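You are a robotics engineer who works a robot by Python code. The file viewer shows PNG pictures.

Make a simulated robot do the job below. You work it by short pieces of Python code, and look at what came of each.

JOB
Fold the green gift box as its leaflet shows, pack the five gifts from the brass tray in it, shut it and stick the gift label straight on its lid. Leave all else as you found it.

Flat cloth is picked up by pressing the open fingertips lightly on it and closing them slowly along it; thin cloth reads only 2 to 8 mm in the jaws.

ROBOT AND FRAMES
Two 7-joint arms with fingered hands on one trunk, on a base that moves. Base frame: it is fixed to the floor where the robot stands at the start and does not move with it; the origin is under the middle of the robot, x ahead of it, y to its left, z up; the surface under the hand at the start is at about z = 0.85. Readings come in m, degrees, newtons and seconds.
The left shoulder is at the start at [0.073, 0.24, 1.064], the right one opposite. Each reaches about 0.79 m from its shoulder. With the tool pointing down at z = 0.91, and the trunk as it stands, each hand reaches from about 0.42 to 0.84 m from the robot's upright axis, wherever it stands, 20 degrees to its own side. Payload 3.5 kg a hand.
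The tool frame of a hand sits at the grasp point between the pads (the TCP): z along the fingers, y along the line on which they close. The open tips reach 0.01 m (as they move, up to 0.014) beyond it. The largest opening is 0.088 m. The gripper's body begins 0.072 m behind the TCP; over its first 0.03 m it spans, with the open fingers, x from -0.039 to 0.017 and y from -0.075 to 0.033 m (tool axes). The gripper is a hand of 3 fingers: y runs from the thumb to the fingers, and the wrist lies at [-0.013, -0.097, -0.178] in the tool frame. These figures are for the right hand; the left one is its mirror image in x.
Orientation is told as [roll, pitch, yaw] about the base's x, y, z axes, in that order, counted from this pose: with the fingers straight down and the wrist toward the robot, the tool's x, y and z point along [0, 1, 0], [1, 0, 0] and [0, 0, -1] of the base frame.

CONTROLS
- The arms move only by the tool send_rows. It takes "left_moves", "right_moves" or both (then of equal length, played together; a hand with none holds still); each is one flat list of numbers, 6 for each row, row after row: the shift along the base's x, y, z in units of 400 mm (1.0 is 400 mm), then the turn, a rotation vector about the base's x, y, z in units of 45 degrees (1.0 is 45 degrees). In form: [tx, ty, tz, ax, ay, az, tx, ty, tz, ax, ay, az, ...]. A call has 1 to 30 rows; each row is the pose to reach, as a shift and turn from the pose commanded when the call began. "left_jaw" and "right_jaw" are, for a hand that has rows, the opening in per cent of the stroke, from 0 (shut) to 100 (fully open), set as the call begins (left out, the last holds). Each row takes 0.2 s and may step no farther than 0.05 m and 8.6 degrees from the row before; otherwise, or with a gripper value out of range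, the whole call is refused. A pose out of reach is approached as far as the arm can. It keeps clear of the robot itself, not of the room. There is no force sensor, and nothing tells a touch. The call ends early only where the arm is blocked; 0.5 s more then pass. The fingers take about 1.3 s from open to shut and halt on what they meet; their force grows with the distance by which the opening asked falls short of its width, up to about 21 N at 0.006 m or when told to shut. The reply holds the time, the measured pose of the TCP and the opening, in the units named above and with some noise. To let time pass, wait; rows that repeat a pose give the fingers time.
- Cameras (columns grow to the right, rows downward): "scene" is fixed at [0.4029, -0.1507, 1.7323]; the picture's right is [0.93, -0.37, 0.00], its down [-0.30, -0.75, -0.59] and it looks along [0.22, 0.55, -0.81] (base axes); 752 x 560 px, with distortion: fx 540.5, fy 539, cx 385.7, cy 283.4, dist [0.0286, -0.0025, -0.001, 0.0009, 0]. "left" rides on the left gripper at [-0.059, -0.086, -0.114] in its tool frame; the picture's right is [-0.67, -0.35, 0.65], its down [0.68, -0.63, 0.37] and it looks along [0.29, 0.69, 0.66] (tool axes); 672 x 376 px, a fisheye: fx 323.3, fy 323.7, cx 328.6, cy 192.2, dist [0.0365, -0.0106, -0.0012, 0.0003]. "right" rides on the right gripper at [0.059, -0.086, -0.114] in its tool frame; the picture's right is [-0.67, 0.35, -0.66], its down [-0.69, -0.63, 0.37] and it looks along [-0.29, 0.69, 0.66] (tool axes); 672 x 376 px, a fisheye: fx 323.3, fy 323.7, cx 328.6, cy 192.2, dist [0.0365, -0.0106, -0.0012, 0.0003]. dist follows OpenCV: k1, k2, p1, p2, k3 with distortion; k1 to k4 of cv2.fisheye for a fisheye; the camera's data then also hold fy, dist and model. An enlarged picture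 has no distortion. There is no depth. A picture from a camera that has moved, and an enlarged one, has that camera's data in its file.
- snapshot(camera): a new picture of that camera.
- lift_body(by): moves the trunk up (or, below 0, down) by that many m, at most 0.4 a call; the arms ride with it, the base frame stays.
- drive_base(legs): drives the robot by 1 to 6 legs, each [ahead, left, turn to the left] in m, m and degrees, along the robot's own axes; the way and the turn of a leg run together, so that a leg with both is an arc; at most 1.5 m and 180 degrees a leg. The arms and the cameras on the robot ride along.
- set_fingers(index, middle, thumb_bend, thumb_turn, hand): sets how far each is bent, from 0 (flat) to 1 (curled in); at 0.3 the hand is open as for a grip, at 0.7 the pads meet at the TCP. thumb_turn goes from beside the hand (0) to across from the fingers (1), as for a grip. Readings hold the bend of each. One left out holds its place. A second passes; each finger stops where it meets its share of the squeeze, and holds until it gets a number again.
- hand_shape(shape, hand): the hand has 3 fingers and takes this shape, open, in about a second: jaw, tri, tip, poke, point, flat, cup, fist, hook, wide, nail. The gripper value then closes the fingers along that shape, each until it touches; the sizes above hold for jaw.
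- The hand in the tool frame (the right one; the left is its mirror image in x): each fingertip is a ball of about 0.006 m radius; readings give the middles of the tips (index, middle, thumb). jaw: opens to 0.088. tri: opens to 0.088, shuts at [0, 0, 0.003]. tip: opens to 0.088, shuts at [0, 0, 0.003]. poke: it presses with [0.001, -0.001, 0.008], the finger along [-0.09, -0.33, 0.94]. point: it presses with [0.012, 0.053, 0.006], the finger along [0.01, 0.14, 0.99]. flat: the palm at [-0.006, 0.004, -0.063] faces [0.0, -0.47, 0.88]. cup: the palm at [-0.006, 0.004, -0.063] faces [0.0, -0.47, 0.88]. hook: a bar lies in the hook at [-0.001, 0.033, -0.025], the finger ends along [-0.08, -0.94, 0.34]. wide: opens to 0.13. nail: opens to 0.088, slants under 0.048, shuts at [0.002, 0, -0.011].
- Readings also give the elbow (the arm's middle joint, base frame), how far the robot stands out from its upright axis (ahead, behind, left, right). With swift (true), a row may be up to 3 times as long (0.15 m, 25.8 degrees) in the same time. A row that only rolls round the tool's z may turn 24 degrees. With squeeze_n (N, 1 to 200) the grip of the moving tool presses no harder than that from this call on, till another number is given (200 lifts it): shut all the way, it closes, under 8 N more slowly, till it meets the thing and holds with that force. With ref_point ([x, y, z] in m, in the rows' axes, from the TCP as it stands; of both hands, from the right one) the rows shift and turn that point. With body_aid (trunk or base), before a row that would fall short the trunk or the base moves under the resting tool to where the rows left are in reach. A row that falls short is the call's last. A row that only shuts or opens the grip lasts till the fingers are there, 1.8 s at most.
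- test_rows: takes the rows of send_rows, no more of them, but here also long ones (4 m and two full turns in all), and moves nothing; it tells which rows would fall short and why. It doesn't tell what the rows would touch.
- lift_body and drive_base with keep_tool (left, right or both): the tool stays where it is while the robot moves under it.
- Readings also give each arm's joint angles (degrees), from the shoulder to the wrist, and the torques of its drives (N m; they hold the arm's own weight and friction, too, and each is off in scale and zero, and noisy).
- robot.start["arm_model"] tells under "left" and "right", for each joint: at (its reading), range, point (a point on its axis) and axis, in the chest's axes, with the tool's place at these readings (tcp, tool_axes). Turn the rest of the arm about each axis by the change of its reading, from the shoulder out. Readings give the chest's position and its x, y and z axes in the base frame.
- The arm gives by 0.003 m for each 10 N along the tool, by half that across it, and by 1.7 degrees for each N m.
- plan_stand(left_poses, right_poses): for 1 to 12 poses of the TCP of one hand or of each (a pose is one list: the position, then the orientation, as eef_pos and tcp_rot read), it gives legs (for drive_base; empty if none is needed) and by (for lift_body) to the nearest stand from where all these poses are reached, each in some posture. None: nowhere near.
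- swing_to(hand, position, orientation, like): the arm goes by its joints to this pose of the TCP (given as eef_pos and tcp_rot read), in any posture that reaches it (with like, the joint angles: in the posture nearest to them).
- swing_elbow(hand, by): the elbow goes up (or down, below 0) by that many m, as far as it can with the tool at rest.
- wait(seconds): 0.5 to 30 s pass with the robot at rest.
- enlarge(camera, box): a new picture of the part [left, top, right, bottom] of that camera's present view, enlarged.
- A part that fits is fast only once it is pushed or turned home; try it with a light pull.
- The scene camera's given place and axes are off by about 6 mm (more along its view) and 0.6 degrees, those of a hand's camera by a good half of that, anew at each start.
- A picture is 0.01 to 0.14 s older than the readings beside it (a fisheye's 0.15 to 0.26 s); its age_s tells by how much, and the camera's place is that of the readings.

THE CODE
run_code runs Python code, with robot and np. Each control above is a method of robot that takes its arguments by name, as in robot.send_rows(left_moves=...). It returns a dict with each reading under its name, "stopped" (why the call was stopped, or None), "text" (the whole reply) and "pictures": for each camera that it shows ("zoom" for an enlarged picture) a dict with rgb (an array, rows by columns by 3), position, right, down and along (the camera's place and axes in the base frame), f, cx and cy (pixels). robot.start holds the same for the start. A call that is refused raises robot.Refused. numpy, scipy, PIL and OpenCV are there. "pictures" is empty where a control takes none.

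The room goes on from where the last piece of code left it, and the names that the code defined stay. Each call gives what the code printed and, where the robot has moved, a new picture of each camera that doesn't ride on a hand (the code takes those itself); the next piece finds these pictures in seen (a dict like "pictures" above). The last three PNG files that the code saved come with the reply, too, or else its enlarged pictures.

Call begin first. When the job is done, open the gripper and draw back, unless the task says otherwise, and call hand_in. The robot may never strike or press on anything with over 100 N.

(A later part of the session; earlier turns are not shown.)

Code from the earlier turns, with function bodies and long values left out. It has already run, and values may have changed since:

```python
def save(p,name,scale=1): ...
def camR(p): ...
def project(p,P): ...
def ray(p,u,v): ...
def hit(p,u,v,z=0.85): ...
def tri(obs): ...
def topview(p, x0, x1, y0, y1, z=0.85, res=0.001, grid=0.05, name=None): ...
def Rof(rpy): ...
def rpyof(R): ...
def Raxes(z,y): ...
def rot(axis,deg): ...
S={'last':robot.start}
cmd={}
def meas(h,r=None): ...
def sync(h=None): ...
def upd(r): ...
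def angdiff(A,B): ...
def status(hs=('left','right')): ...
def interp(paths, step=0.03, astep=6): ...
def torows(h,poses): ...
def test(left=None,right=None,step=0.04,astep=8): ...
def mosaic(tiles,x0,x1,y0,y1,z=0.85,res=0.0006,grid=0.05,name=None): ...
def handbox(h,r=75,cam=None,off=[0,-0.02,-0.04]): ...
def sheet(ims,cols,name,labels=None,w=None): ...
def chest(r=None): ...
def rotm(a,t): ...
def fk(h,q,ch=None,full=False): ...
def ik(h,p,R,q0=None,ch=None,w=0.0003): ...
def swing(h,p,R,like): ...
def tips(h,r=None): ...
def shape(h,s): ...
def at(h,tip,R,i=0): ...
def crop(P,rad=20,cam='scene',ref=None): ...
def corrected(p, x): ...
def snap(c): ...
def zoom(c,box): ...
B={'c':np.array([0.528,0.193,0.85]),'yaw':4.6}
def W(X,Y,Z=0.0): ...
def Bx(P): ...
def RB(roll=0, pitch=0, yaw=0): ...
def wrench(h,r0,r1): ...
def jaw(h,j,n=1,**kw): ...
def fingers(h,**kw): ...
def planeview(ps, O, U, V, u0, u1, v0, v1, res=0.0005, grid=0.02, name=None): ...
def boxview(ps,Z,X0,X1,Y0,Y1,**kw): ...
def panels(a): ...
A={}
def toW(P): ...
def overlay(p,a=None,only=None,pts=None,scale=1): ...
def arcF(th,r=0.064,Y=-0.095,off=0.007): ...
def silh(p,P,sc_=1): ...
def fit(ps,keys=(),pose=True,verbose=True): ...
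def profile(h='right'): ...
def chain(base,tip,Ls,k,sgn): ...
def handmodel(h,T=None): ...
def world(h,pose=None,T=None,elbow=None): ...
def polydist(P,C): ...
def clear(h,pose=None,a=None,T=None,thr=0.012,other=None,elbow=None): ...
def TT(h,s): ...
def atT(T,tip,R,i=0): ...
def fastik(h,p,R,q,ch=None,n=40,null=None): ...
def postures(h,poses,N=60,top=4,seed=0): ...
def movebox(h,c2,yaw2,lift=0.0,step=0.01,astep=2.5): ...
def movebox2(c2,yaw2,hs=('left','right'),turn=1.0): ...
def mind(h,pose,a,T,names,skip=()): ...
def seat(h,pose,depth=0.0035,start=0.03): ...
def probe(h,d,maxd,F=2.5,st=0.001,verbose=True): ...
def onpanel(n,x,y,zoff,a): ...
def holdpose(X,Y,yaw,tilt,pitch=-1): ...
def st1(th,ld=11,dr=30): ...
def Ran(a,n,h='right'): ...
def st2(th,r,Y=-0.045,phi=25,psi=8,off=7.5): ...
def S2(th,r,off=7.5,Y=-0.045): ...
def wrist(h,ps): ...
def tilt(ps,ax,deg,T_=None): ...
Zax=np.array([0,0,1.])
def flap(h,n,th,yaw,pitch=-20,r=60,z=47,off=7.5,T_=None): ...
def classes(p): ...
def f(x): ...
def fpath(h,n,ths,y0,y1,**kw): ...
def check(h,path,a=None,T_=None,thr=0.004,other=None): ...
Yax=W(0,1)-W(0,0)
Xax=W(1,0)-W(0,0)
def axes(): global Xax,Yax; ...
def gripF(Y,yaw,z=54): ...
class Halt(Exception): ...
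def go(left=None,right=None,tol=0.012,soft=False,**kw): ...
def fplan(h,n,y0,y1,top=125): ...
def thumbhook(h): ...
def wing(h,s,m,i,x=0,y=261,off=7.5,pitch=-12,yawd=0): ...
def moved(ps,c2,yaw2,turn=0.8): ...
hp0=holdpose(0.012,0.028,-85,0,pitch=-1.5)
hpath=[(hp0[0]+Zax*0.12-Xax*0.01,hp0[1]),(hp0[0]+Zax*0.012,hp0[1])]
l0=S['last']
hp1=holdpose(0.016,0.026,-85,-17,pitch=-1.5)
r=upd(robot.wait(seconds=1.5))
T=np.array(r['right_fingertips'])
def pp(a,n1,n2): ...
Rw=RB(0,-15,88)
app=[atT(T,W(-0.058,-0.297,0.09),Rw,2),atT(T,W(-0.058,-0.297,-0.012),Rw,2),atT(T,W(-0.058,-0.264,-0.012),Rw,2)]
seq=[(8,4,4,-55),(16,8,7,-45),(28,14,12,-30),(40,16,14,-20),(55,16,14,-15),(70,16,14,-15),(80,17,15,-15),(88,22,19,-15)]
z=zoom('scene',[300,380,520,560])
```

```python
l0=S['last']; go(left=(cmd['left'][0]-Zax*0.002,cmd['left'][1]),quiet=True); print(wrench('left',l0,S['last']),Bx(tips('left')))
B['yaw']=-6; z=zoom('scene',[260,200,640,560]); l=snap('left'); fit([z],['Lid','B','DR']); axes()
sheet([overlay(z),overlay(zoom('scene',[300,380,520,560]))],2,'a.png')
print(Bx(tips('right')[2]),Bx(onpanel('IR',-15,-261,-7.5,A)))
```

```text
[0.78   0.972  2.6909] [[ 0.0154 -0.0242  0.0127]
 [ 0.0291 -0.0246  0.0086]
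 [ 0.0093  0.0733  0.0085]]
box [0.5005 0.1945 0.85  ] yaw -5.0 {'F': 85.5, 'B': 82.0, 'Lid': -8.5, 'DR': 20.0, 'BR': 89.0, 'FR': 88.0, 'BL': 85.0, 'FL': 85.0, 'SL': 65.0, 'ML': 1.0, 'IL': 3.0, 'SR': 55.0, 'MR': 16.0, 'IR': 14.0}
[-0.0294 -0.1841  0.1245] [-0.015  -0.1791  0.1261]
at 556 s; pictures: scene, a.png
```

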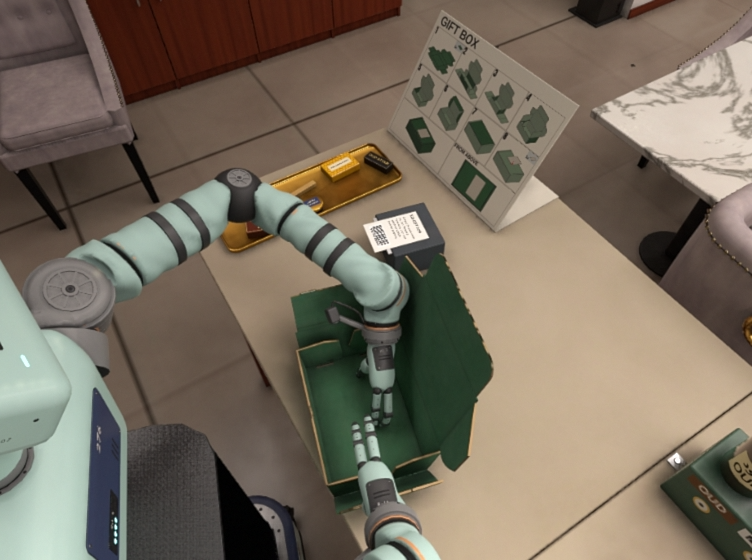

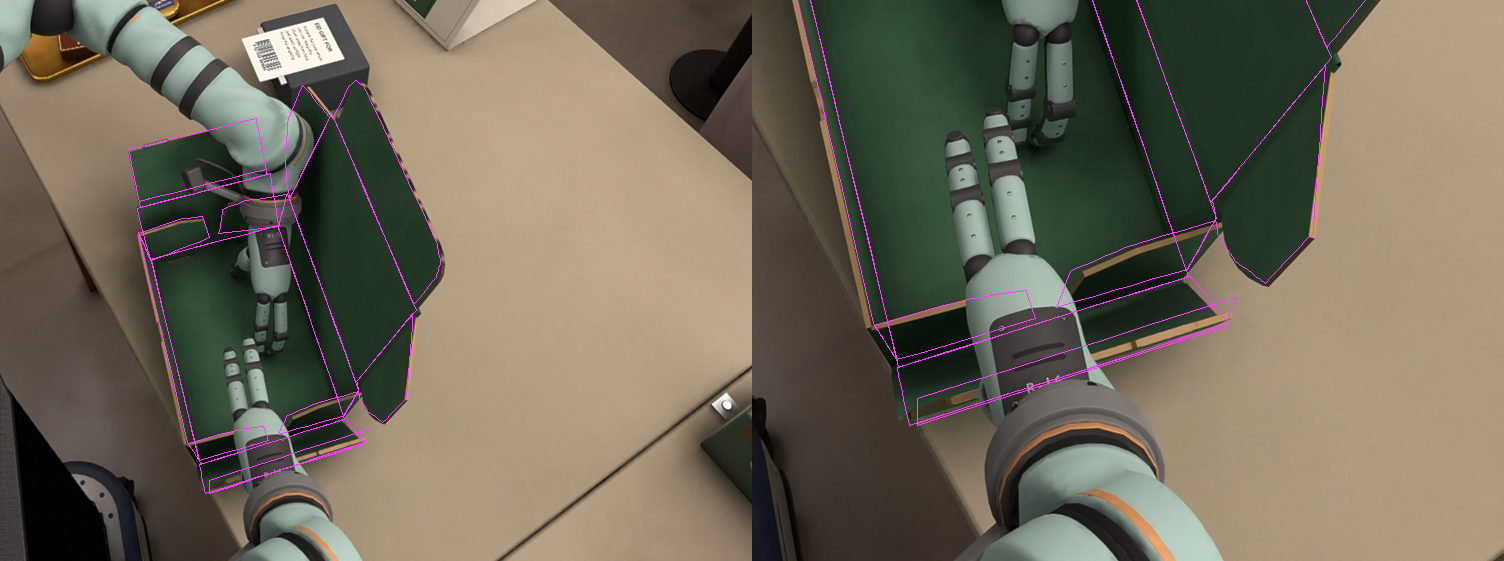

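```python
go(right=[wing('right',*q,pitch=-14)[0] for q in [(58,16,14,-29),(70,16,14,-29),(80,17,15,-29)]],step=0.010)
p,Rr=cmd['left']; R2=RB(0,-1.5,-88)
go(left=(p-Zax*0.0005,R2),astep=3); print(Bx(tips('left')))
A.update(wing('right',80,17,15)[1]); A.update({'B':85,'Lid':-3}); z=zoom('scene',[260,200,640,560]); fit([z],['Lid','B','DR']); axes()
sheet([overlay(z),overlay(zoom('scene',[300,380,520,560])),overlay(snap('left')),overlay(snap('right'))],2,'a.png')
```

```text
right pos [0.4642 0.1068 0.9845] rpy [  0. -14.  83.] err mm [-1.1  1.   0.7] deg 0.1 w 0.0944 q [ 71  51 -52 116 112 -61  -1] el [ 0.33 -0.28  1.08]
left pos [0.5142 0.2149 0.8611] rpy [  0.2  -1.8 -92.8] err mm [-0.9  1.   6.1] deg 0.4 w 0.0784 q [ 77  65 -80 108 119 -47 -27] el [0.4  0.56 1.12]
[[ 0.0086 -0.0273  0.0096]
 [ 0.0232 -0.028   0.0084]
 [ 0.0101  0.0701  0.0081]]
box [0.5015 0.1915 0.85  ] yaw -5.0 {'F': 85.5, 'B': 85.0, 'Lid': -12.0, 'DR': 22.0, 'BR': 89.0, 'FR': 88.0, 'BL': 85.0, 'FL': 85.0, 'SL': 65.0, 'ML': 1.0, 'IL': 3.0, 'SR': 80.0, 'MR': 17.0, 'IR': 15.0}
at 562 s; pictures: scene, a.png
```

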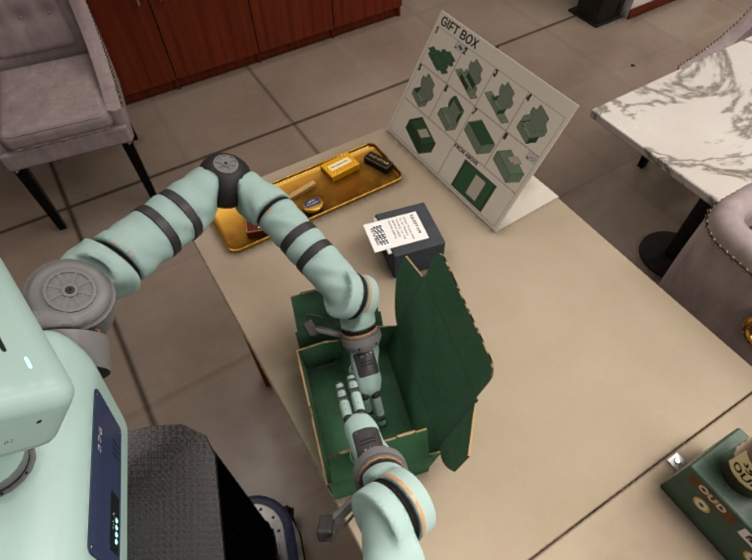

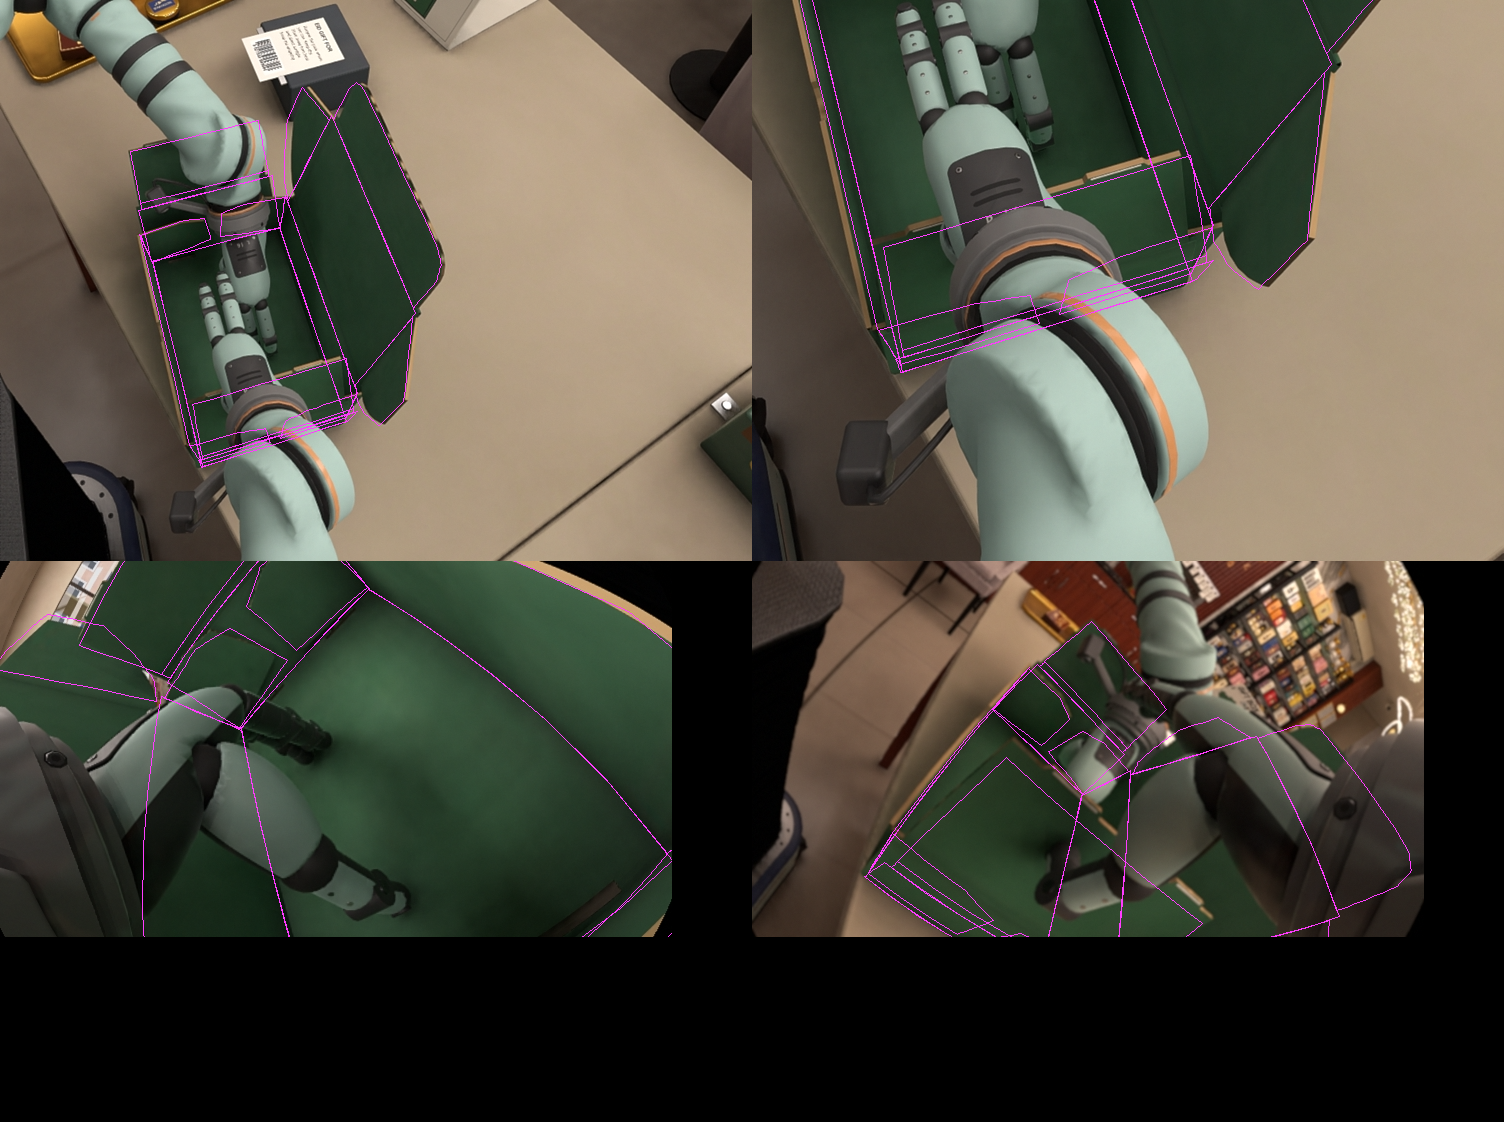

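```python
go(right=[wing('right',*q,pitch=-14)[0] for q in [(87,22,20,-29)]],step=0.008,quiet=True)
go(right=[wing('right',*q,pitch=-14)[0] for q in [(78,14,12,-29),(66,6,4,-29),(54,0,0,-29)]],step=0.015,quiet=True)
go(right=(cmd['right'][0]-Yax*0.10+Zax*0.03,cmd['right'][1]))
shape('right','jaw'); upd(robot.wait(seconds=1)); T=np.array(S['last']['right_fingertips']); print(T)
hp=holdpose(0.005,0.045,-88,0,pitch=-1.5)
go(left=[(cmd['left'][0]+Zax*0.015,cmd['left'][1]),(hp[0]+Zax*0.008,hp[1])],quiet=True); l0=S['last']
go(left=(hp[0]-Zax*0.0045,hp[1])); print(wrench('left',l0,S['last']),clear('left',thr=0.015))
A.update({'SR':65,'MR':2,'IR':2,'B':82,'Lid':-7}); z=zoom('scene',[260,200,640,560]); r_=snap('right'); fit([z],['Lid','B','SR']); axes()
sheet([overlay(z),overlay(zoom('scene',[300,380,520,560])),overlay(snap('left')),overlay(r_)],2,'a.png')
```

```text
right pos [ 0.4478 -0.0897  0.9835] rpy [  0.  -14.1  83. ] err mm [-2.  -2.5 -1.7] deg 0.1 w 0.0937 q [ 49  79 -34 114 146 -71 -34] el [ 0.2  -0.38  1.11]
[[ 0.0046  0.048   0.0034]
 [-0.0089  0.0507  0.0029]
 [-0.0002 -0.0496  0.0009]]
left pos [0.508  0.2358 0.8594] rpy [  0.   -1.7 -92.6] err mm [-2.4 -0.1  3.4] deg 0.4 w 0.0817 q [ 74  68 -78 110 120 -48 -30] el [0.38 0.58 1.12]
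[ 0.2634  2.3766 11.401 ] base/th3:-5 base/idx3:-4 base/mid3:-3 table/th3:-3 table/idx3:-2 table/mid3:-1 IL/wrist:6 base/idx2:11 base/mid2:11 IL/cam:13 table/idx2:13 table/mid2:13 base/th2:14
box [0.501  0.1915 0.85  ] yaw -5.1 {'F': 85.5, 'B': 82.0, 'Lid': -7.0, 'DR': 22.0, 'BR': 89.0, 'FR': 88.0, 'BL': 85.0, 'FL': 85.0, 'SL': 65.0, 'ML': 1.0, 'IL': 3.0, 'SR': 69.0, 'MR': 2.0, 'IR': 2.0}
at 574 s; pictures: scene, a.png
```

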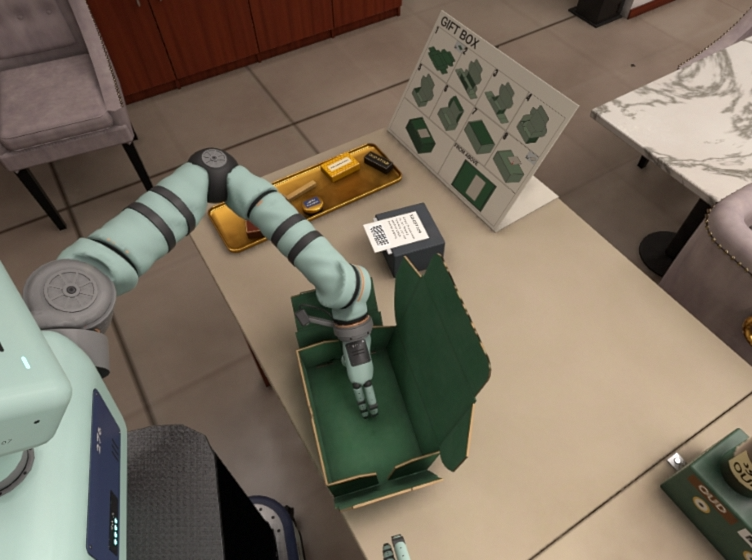

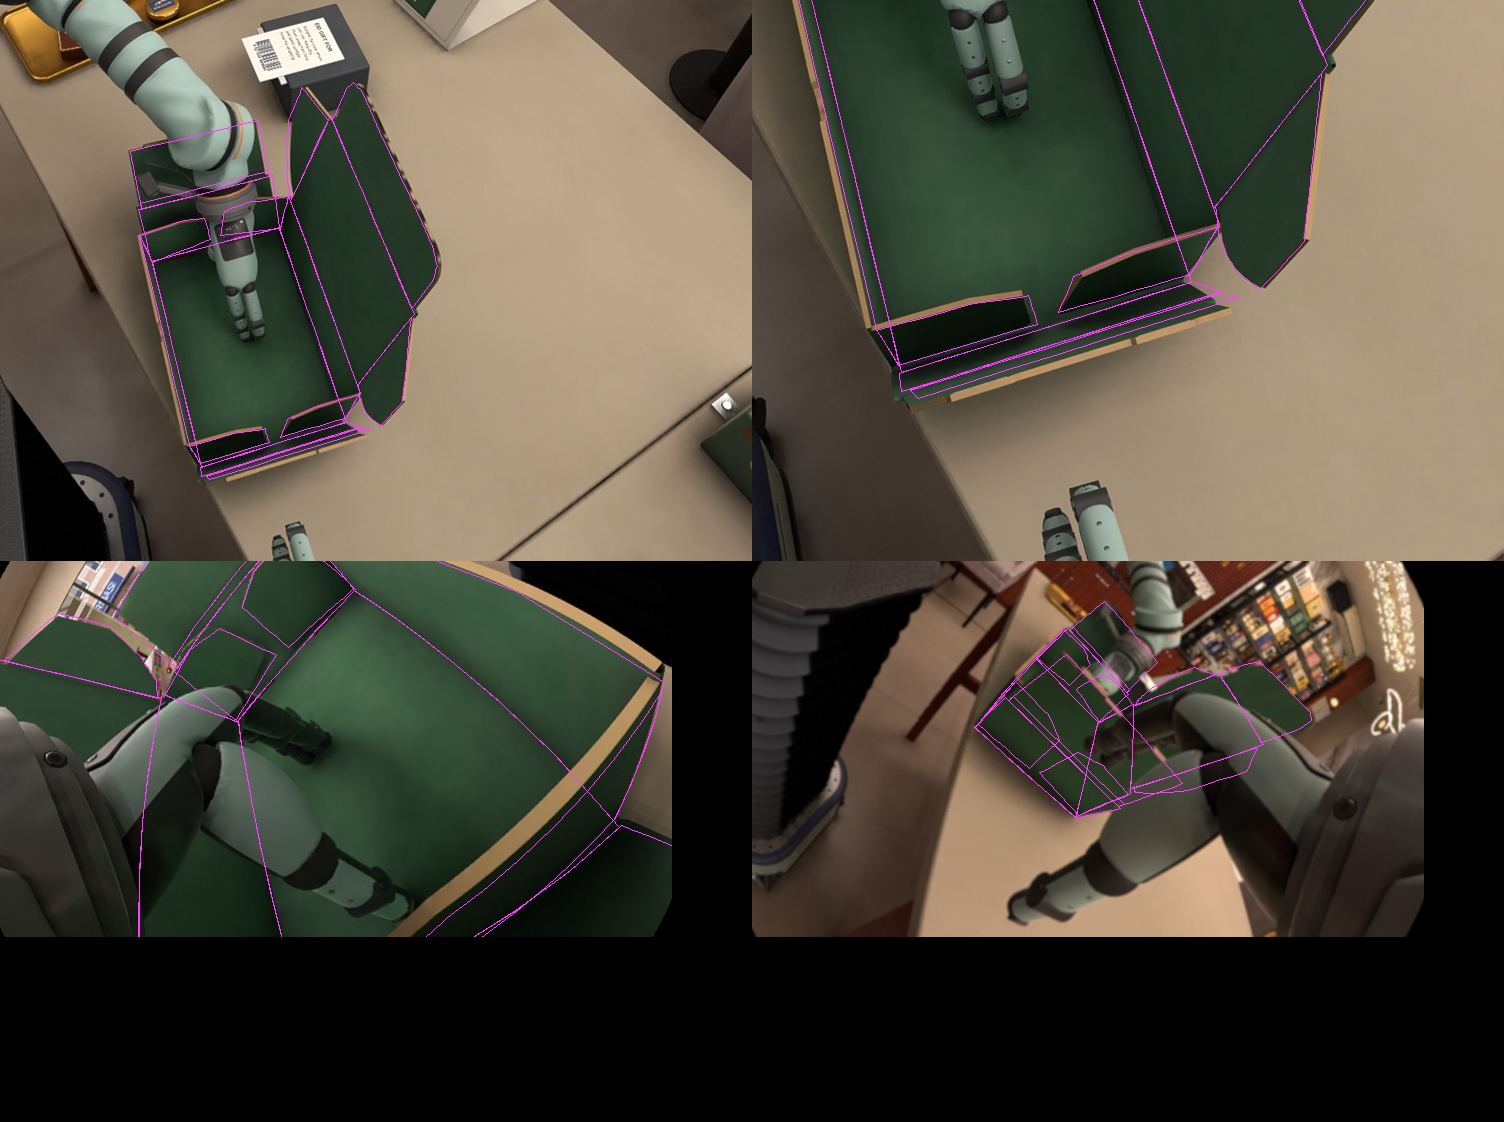

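```python
A['SR']=66
def Tjaw(h,pct):
    y=0.006+0.044*pct/100; z=0.003+0.003*np.sin(np.pi*pct/100)
    return np.array([[0.0046,y,z],[-0.0089,y,z],[0,-y,z-0.002]])*([1,1,1] if h=='right' else [-1,1,1])
def rollp(h,s,m,i,y,pitch,pct=100,x=3,off=7.5):
    n='L' if h=='left' else 'R'; sg=1 if h=='left' else -1; a=dict(A); a.update({'S'+n:s,'M'+n:m,'I'+n:i})
    Tj=Tjaw(h,pct); Rr=RB(0,pitch,-sg*90); P=onpanel('I'+n,x,y*sg,-off,a)
    return (P-Rr@((Tj[0]+Tj[1])/2),Rr),a,Tj
seq1=[(64,2,2,257,-32,100,3,20),(66,2,2,257,-32),(76,10,9,257,-28),(86,18,16,257,-20),(89,28,25,256,-12),(89,38,33,255,-6),(89,48,42,254,0)]
seq2=[(89,55,50,253,0,75),(89,62,58,252,0,62),(89,70,65,251,0,50),(89,77,73,250,0,36),(89,84,81,250,0,22),(90,90,90,250,0,10)]
for q in seq1+seq2:
    ps,a,Tj=rollp('right',*q); print(q,clear('right',ps,a,Tj,thr=0.008,other=world('left')),'| thumb',np.round(Bx(ps[0]+ps[1]@Tj[2])*1000))
print(test(right=[rollp('right',*q)[0] for q in seq1+seq2]))
```

```text
(64, 2, 2, 257, -32, 100, 3, 20)  | thumb [   1. -281.   66.]
(66, 2, 2, 257, -32) IR/idx3:1 IR/mid3:1 IR/mid2:2 IR/idx2:2 | thumb [   1. -266.   73.]
(76, 10, 9, 257, -28) IR/mid3:1 IR/idx3:1 IR/mid2:7 IR/idx2:7 | thumb [   1. -232.   90.]
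(86, 18, 16, 257, -20) IR/mid3:0 IR/idx3:0 | thumb [   1. -199.  101.]
(89, 28, 25, 256, -12) IR/idx3:1 IR/mid3:1 | thumb [   1. -181.  102.]
(89, 38, 33, 255, -6) IR/idx3:0 IR/mid3:0 | thumb [   1. -172.   98.]
(89, 48, 42, 254, 0) IR/idx3:0 IR/mid3:0 | thumb [   1. -167.   92.]
(89, 55, 50, 253, 0, 75) IR/mid3:0 IR/idx3:0 | thumb [   1. -144.   78.]
(89, 62, 58, 252, 0, 62) IR/idx3:1 IR/mid3:1 SR/th3:7 | thumb [   1. -136.   65.]
(89, 70, 65, 251, 0, 50) IR/idx3:1 IR/mid3:1 SR/th3:3 FR/th3:8 | thumb [   1. -132.   54.]
(89, 77, 73, 250, 0, 36) SR/th3:-1 IR/mid3:1 IR/idx3:1 FR/th3:5 BR/th3:6 SR/th2:7 MR/th2:8 | thumb [   1. -128.   44.]
(89, 84, 81, 250, 0, 22) SR/th3:-3 IR/mid3:0 IR/idx3:1 FR/th3:3 BR/th3:4 SR/th2:7 MR/th1:7 SR/th1:7 | thumb [   1. -126.   37.]
(90, 90, 90, 250, 0, 10) SR/th3:-2 IR/mid3:0 IR/idx3:0 FR/th3:3 BR/th3:3 IR/th3:6 BR/mid3:7 | thumb [   1. -126.   32.]
every row is in reach
right fingertips at the last pose, as now bent (base frame): [[0.49, 0.125, 0.88], [0.504, 0.125, 0.88], [0.486, 0.027, 0.882]]
at 577 s; pictures: scene
```

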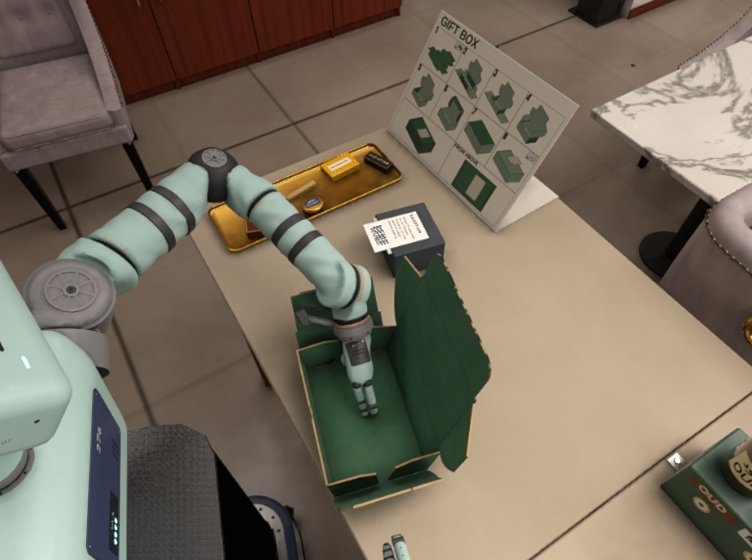

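```python
p0=rollp('right',*seq1[0])[0]
go(right=[(p0[0]-Yax*0.02,p0[1]),p0])
go(right=[rollp('right',*q)[0] for q in seq1[1:5]],step=0.010,astep=4)
A.update(rollp('right',*seq1[4])[1]); i1=overlay(snap('left'))
go(right=[rollp('right',*q)[0] for q in seq1[5:]],step=0.008,astep=4)
A.update(rollp('right',*seq1[-1])[1]); z=zoom('scene',[300,370,500,540])
sheet([i1,overlay(snap('left')),overlay(z),overlay(snap('right'))],2,'a.png'); print(Bx(tips('right')))
```

```text
right pos [ 0.4805 -0.0492  0.9423] rpy [ -0.4 -32.1  85. ] err mm [-0.1 -2.1 -1.1] deg 0.4 w 0.0808 q [ 40  62 -30 103 149 -70 -49] el [ 0.22 -0.35  1.02]
right pos [0.4894 0.0583 0.964 ] rpy [ -0.1 -11.9  84.8] err mm [-0.7 -1.8  0.4] deg 0.2 w 0.0802 q [ 68  55 -51 110 122 -66 -13] el [ 0.32 -0.3   1.07]
right pos [0.4916 0.075  0.943 ] rpy [-0.3  0.  84.6] err mm [ 0.1 -0.3  0.2] deg 0.4 w 0.0807 q [ 77  50 -60 108 115 -72  -2] el [ 0.35 -0.27  1.1 ]
[[-0.0033 -0.0689  0.0896]
 [ 0.0099 -0.0657  0.0905]
 [ 0.0009 -0.1665  0.0921]]
at 586 s; pictures: scene, a.png
```

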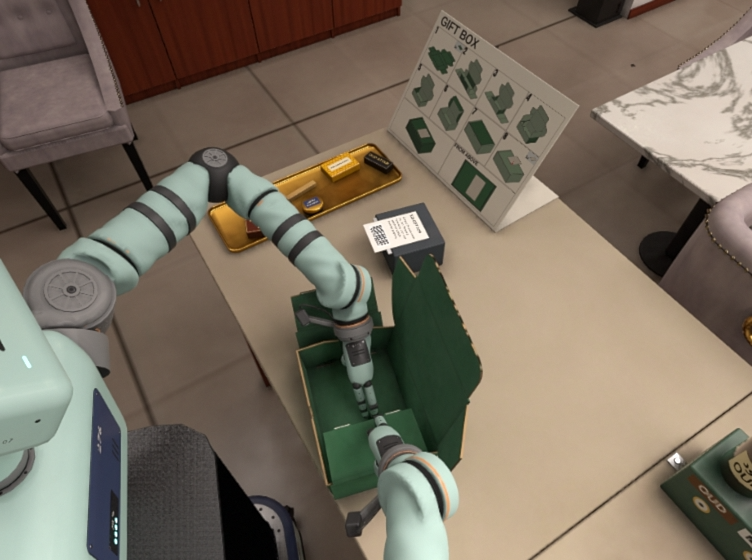

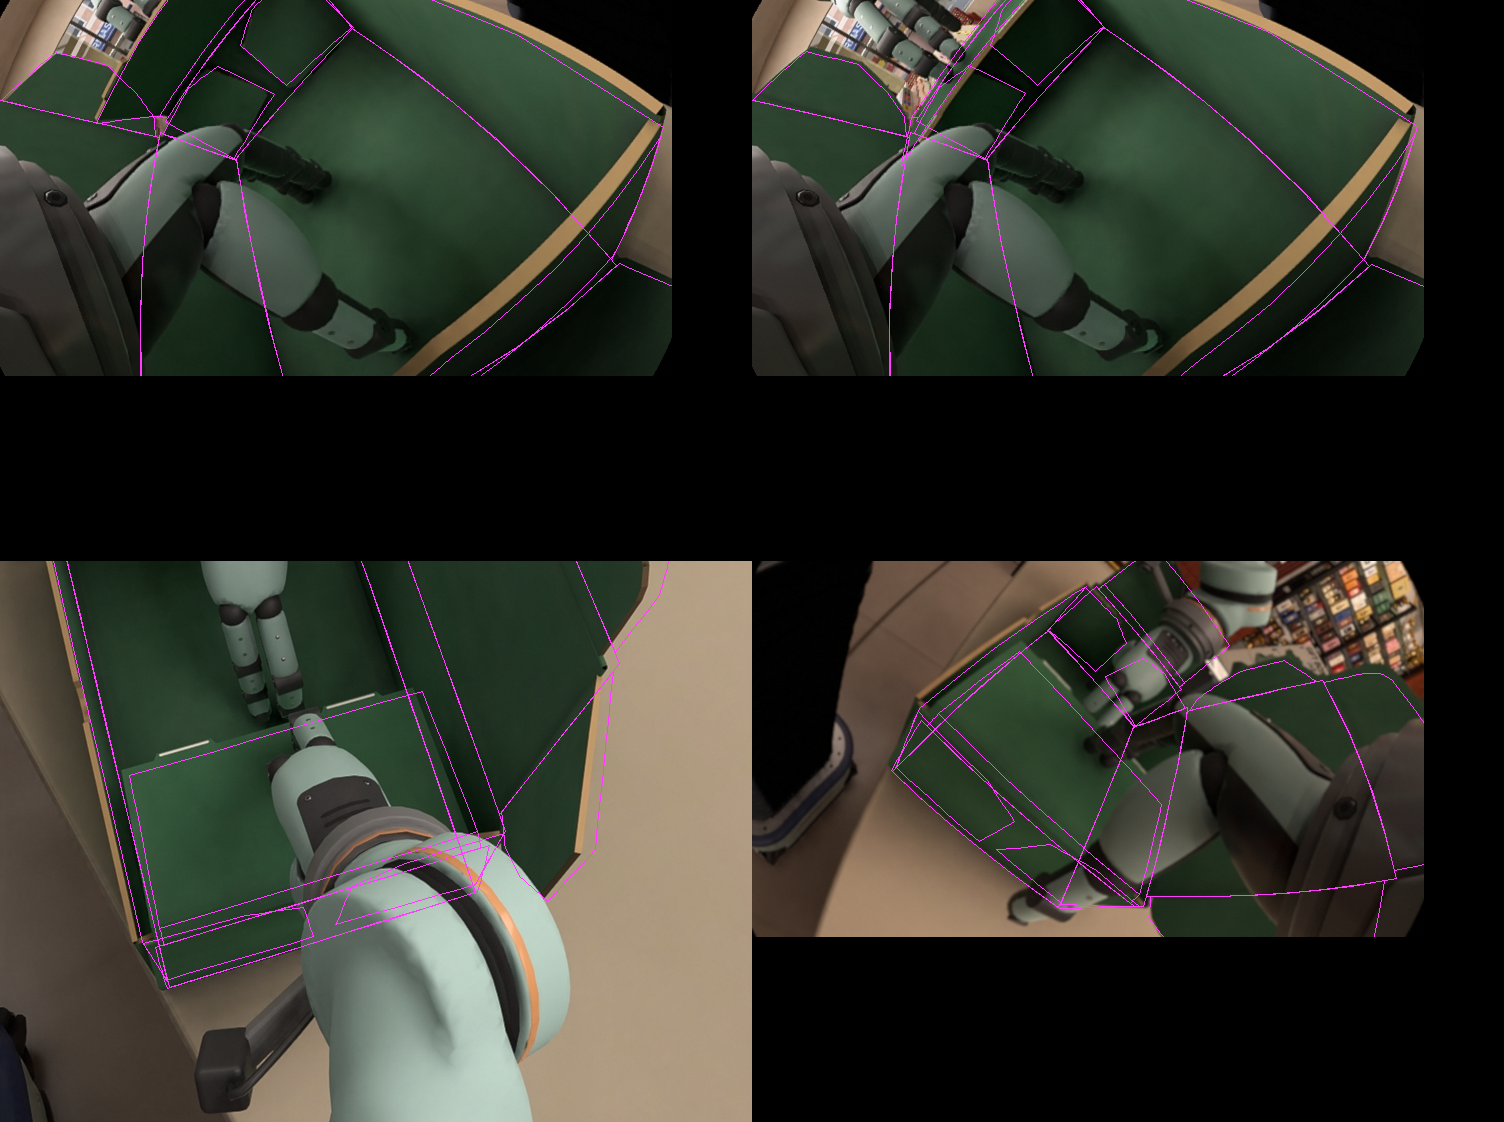

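```python
B['yaw']=-5.8; B['c']=B['c']+[-0.001,0,0]; axes(); ims=[]
for k,q in enumerate(seq2[:4]):
    ps,a,Tj=rollp('right',*q); go(right=ps,right_jaw=q[5],step=0.006,quiet=True)
    print(q,S['last']['right_width'],np.round(Bx(tips('right'))*1000,1).tolist())
    A.update(a)
    if k in (1,3): ims+=[overlay(snap('left'),only=['SR','MR','IR','FR','BR']),overlay(snap('right'),only=['SR','MR','IR','FR','BR'])]
sheet(ims,2,'a.png')
```

```text
(89, 55, 50, 253, 0, 75) 0.0679 [[-5.1, -65.2, 76.8], [9.6, -66.3, 79.1], [1.2, -138.6, 78.9]]
(89, 62, 58, 252, 0, 62) 0.0538 [[-5.2, -66.9, 67.7], [9.1, -67.4, 69.0], [-0.2, -135.4, 69.0]]
(89, 70, 65, 251, 0, 50) 0.0449 [[-5.6, -72.9, 60.4], [10.2, -70.5, 62.4], [-0.6, -128.1, 61.3]]
SHORT ['right'] []
right pos [0.4892 0.0896 0.912 ] rpy [-0.5 -2.1 84.2] err mm [-0.9  3.9 13.9] deg 2.2 w 0.0452 q [ 73  47 -60 107 110 -68  -4] el [ 0.34 -0.26  1.07]
Traceback (most recent call last):
  File "code81", line 4, in <module>
    ps,a,Tj=rollp('right',*q); go(right=ps,right_jaw=q[5],step=0.006,quiet=True)
                               ~~^^^^^^^^^^^^^^^^^^^^^^^^^^^^^^^^^^^^^^^^^^^^^^^
  File "code62", line 11, in go
    if not soft: raise Halt('move fell short')
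                 ^^^^^^^^^^^^^^^^^^^^^^^^^^^^^
Halt: move fell short
at 592 s; pictures: scene
```

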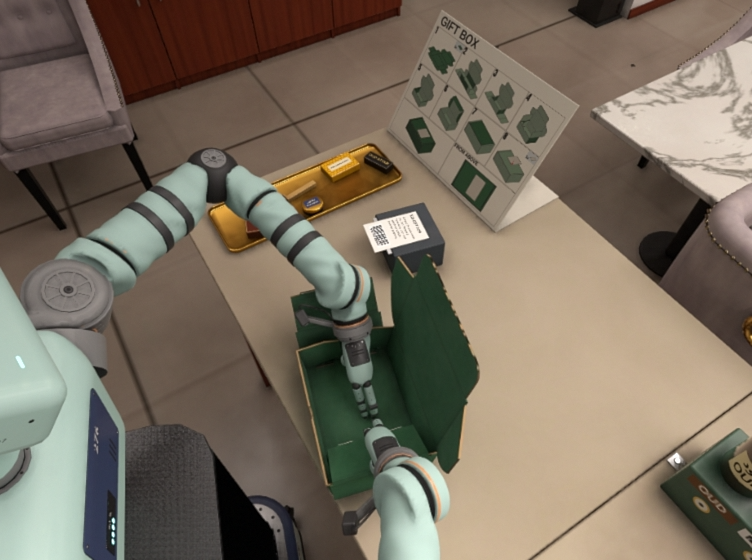

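```python
ps,a,Tj=rollp('right',*seq2[1]); A.update(a)
go(right=(ps[0]-Zax*0.002,ps[1]),right_jaw=60,step=0.006); print(np.round(Bx(tips('right'))*1000,1).tolist())
l=snap('left'); r_=snap('right')
sheet([crop(W(0.0,-0.09,0.05),95,'left',l),crop(W(-0.05,-0.10,0.06),75,'right',r_),crop(W(-0.06,-0.10,0.06),28),crop(W(0.06,-0.09,0.07),28)],2,'a.png')
```

```text
right pos [0.4908 0.0891 0.9172] rpy [-0.1 -0.2 84. ] err mm [0.4 0.1 0.3] deg 0.3 w 0.0517 q [ 75  47 -61 107 110 -69  -1] el [ 0.35 -0.26  1.08]
[[-3.5, -69.8, 64.5], [10.3, -70.0, 63.1], [1.7, -136.1, 64.7]]
at 597 s; pictures: scene, a.png
```

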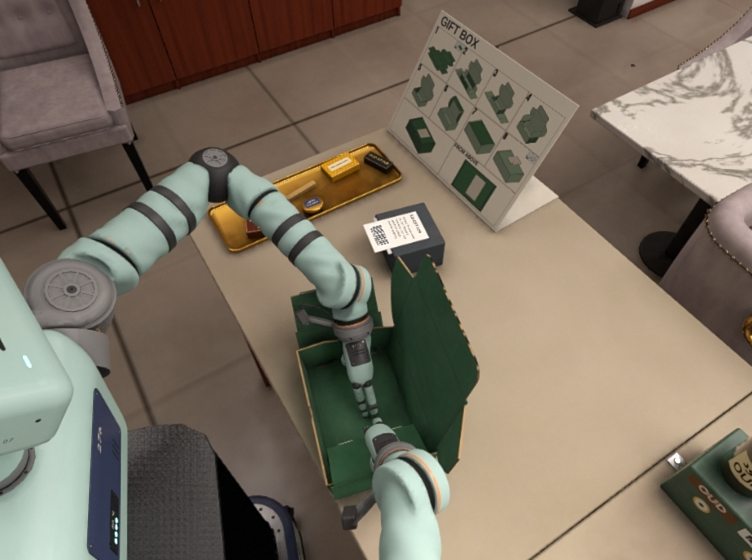

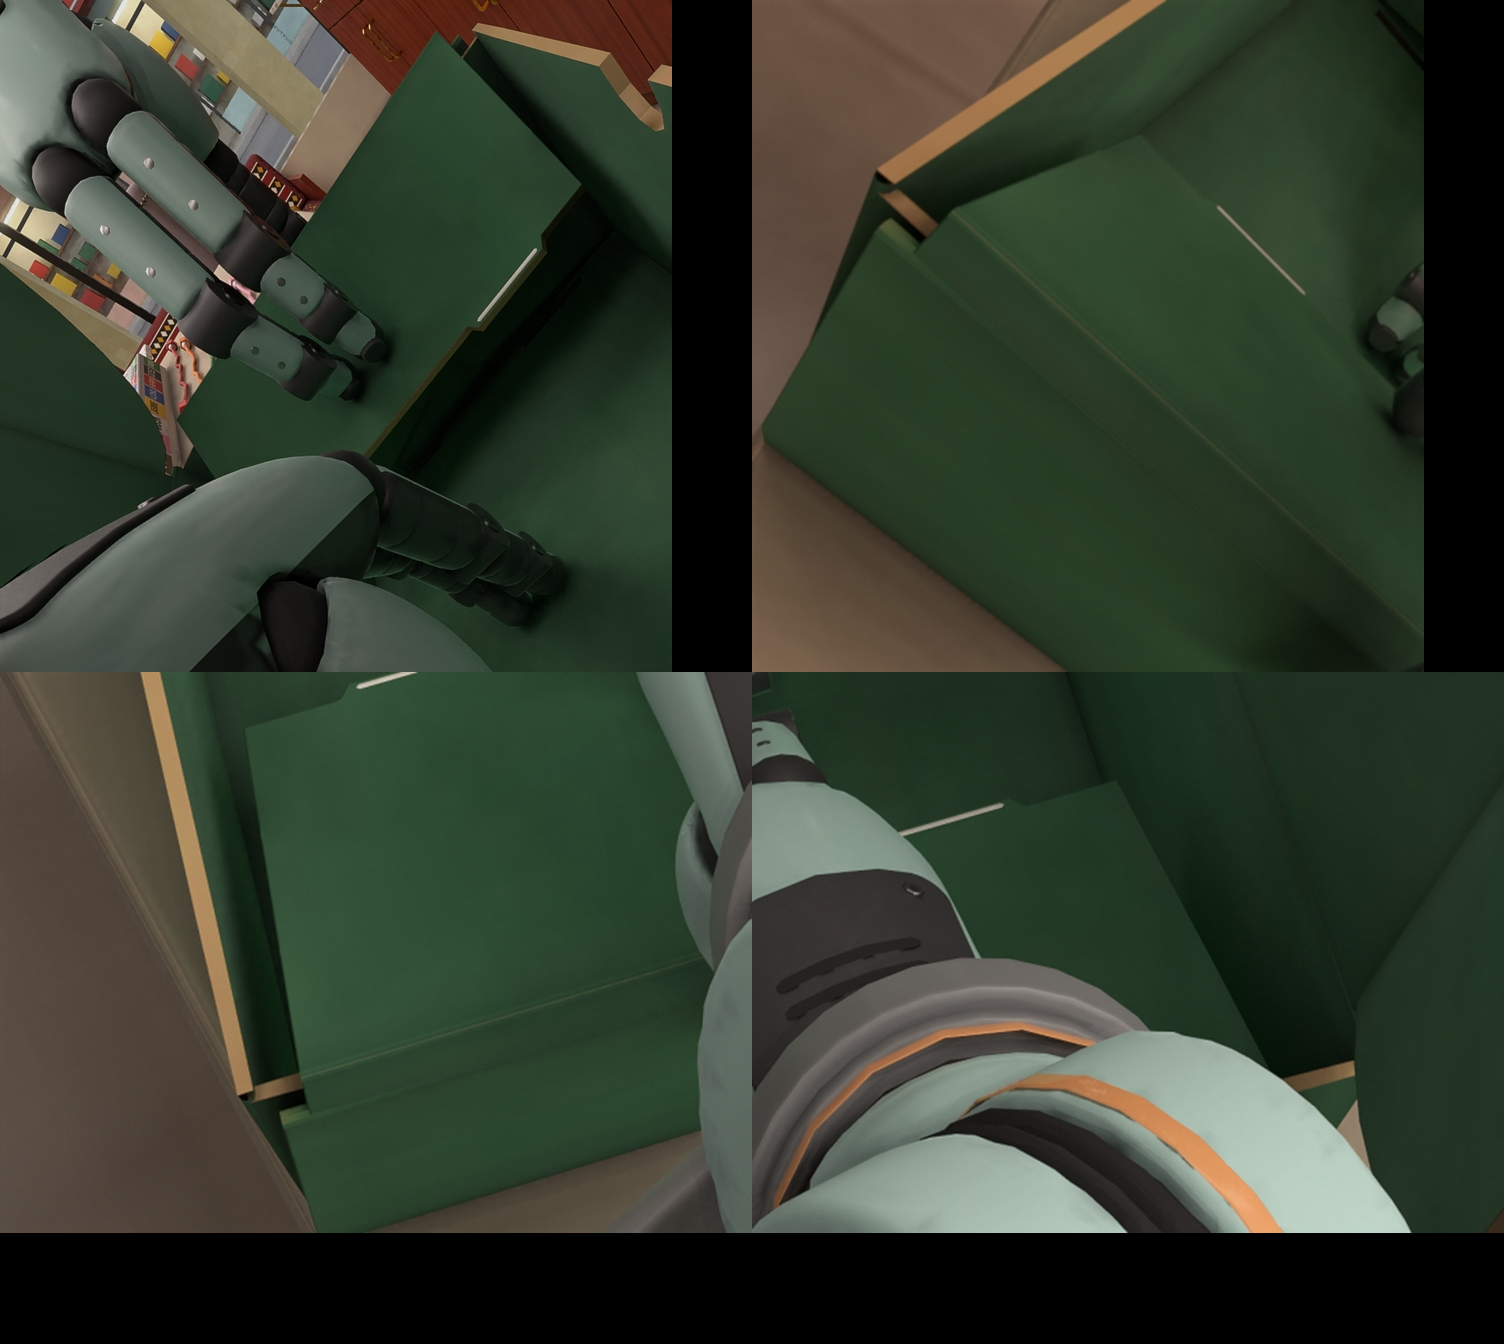

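```python
def rep(h,r0):
    r=S['last']; print('F',np.round((wrench(h,r0,r)@rot([0,0,1],B['yaw'])),1),'err',np.round((meas(h)[0]-cmd[h][0])*1000,1),'w',r[h+'_width'],np.round(Bx(tips(h))[:,1:]*1000,1).tolist())
go(right=(cmd['right'][0]+Zax*0.003,cmd['right'][1]),quiet=True)
go(right=(cmd['right'][0]-Zax*0.002,cmd['right'][1]),quiet=True); r0=S['last']; rep('right',r0)
for k in range(7):
    go(right=(cmd['right'][0]-Zax*0.002-Yax*0.0005,cmd['right'][1]),quiet=True); rep('right',r0)
    if (meas('right')[0]-cmd['right'][0])[2]>0.005: break
l=snap('left'); r_=snap('right')
sheet([crop(W(0.0,-0.09,0.05),95,'left',l),crop(W(-0.05,-0.10,0.06),75,'right',r_),crop(W(-0.06,-0.10,0.06),28)],3,'a.png',w=600)
```

```text
F [0. 0. 0.] err [-0.4  0.9 -2. ] w 0.0521 [[-69.1, 63.1], [-70.1, 63.4], [-135.4, 63.5]]
F [-0.   0.2 -0.1] err [-1.3  1.   0.6] w 0.0522 [[-69.6, 63.7], [-69.8, 63.6], [-135.9, 64.0]]
F [-0.5  0.5  0.7] err [-1.1  1.  -0.3] w 0.0521 [[-70.1, 60.8], [-70.3, 59.3], [-136.4, 61.1]]
F [-0.7  1.4  0.6] err [-1.5 -0.4 -1.3] w 0.0526 [[-72.0, 57.8], [-72.3, 57.0], [-138.3, 58.1]]
F [-0.3  1.2  2.5] err [-0.7  1.  -0.1] w 0.0517 [[-72.1, 56.6], [-71.9, 57.0], [-137.3, 57.3]]
F [-0.5  1.9  3.4] err [-1.   1.6 -0. ] w 0.052 [[-72.1, 54.8], [-71.8, 55.2], [-137.2, 55.3]]
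F [-0.5  1.9  4.7] err [-0.6  2.   0.8] w 0.0523 [[-72.1, 53.6], [-70.9, 51.9], [-137.3, 54.1]]
F [2.1 3.2 6.1] err [-0.6  1.5  2.8] w 0.0523 [[-73.1, 53.6], [-72.1, 54.2], [-138.3, 54.0]]
at 606 s; pictures: scene, a.png
```

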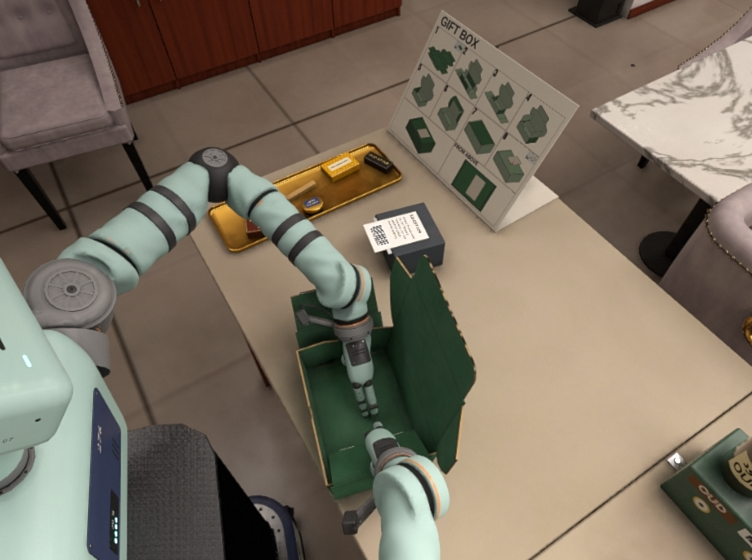

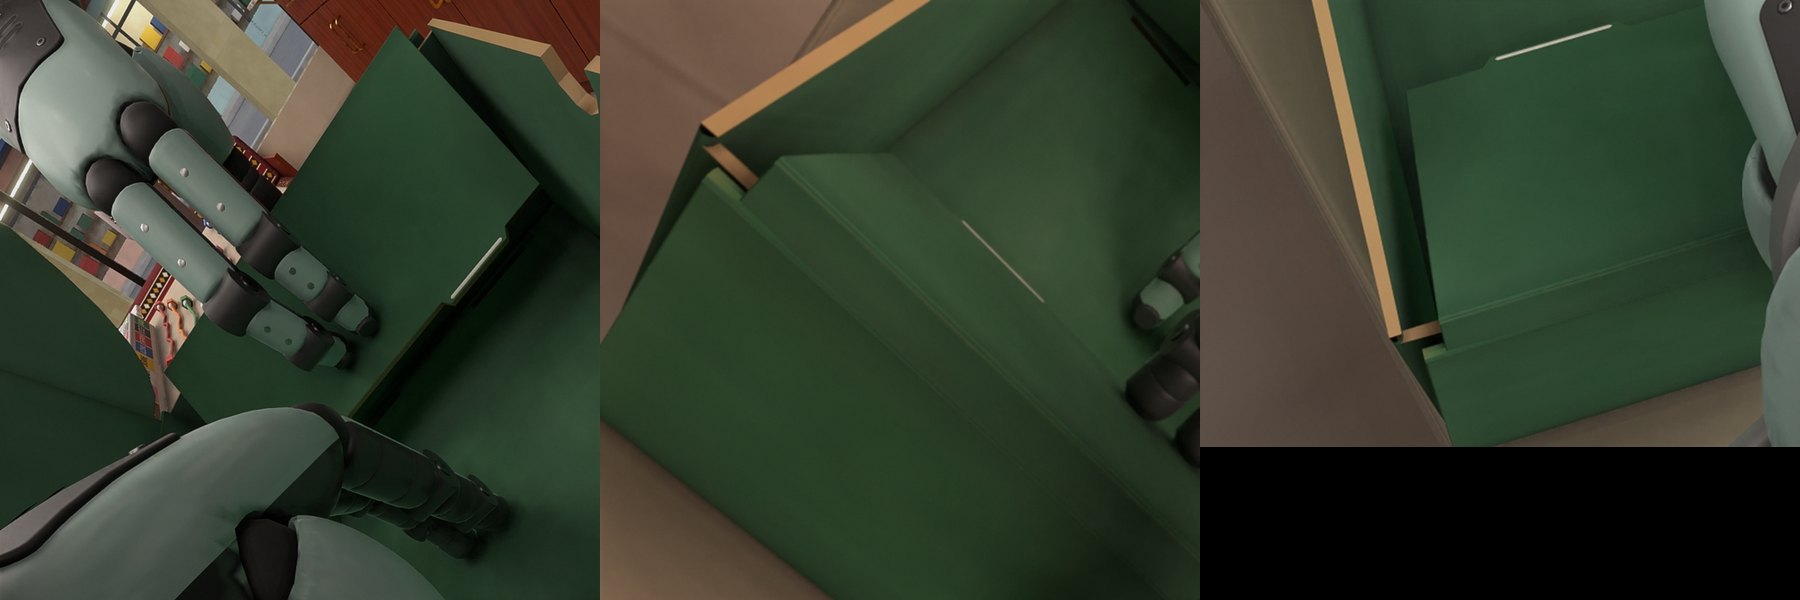

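```python
def pinch_to(h,Yf,Zf,pct,r0,x=3,**kw):
    sg=1 if h=='left' else -1; Tj=Tjaw(h,pct); Rr=RB(0,0,-sg*90)
    go(**{h:(W(x/1000,sg*Yf/1000,Zf/1000)-Rr@((Tj[0]+Tj[1])/2),Rr),h+'_jaw':pct},step=0.004,quiet=True,**kw); rep(h,r0)
    return (meas(h)[0]-cmd[h][0])[2]
for Yf,Zf,pct in ((76,50,60),(79,46,55),(82,43,50),(85,40,45),(88,37.5,41),(91,35.5,37)):
    e=pinch_to('right',Yf,Zf,pct,r0)
    if e>0.005: break
l=snap('left'); r_=snap('right')
sheet([crop(W(0.0,-0.09,0.05),95,'left',l),crop(W(-0.05,-0.10,0.06),75,'right',r_),crop(W(-0.06,-0.10,0.06),28)],3,'a.png',w=600)
```

```text
F [2.4 6.5 2.9] err [-0.3  2.7  0.5] w 0.0528 [[-72.7, 53.7], [-72.1, 53.9], [-139.0, 53.8]]
F [1.2 4.9 6.3] err [-1.4  2.3  3. ] w 0.0484 [[-74.7, 52.2], [-73.4, 52.6], [-132.8, 51.6]]
F [ 1.1  6.3 10.3] err [-1.8  3.4  3.5] w 0.0469 [[-74.4, 49.9], [-72.6, 51.1], [-131.0, 49.8]]
F [ 1.   7.9 13.2] err [-1.7  3.7  7.3] w 0.0465 [[-74.9, 50.7], [-73.3, 51.2], [-131.5, 50.6]]
at 612 s; pictures: scene, a.png
```

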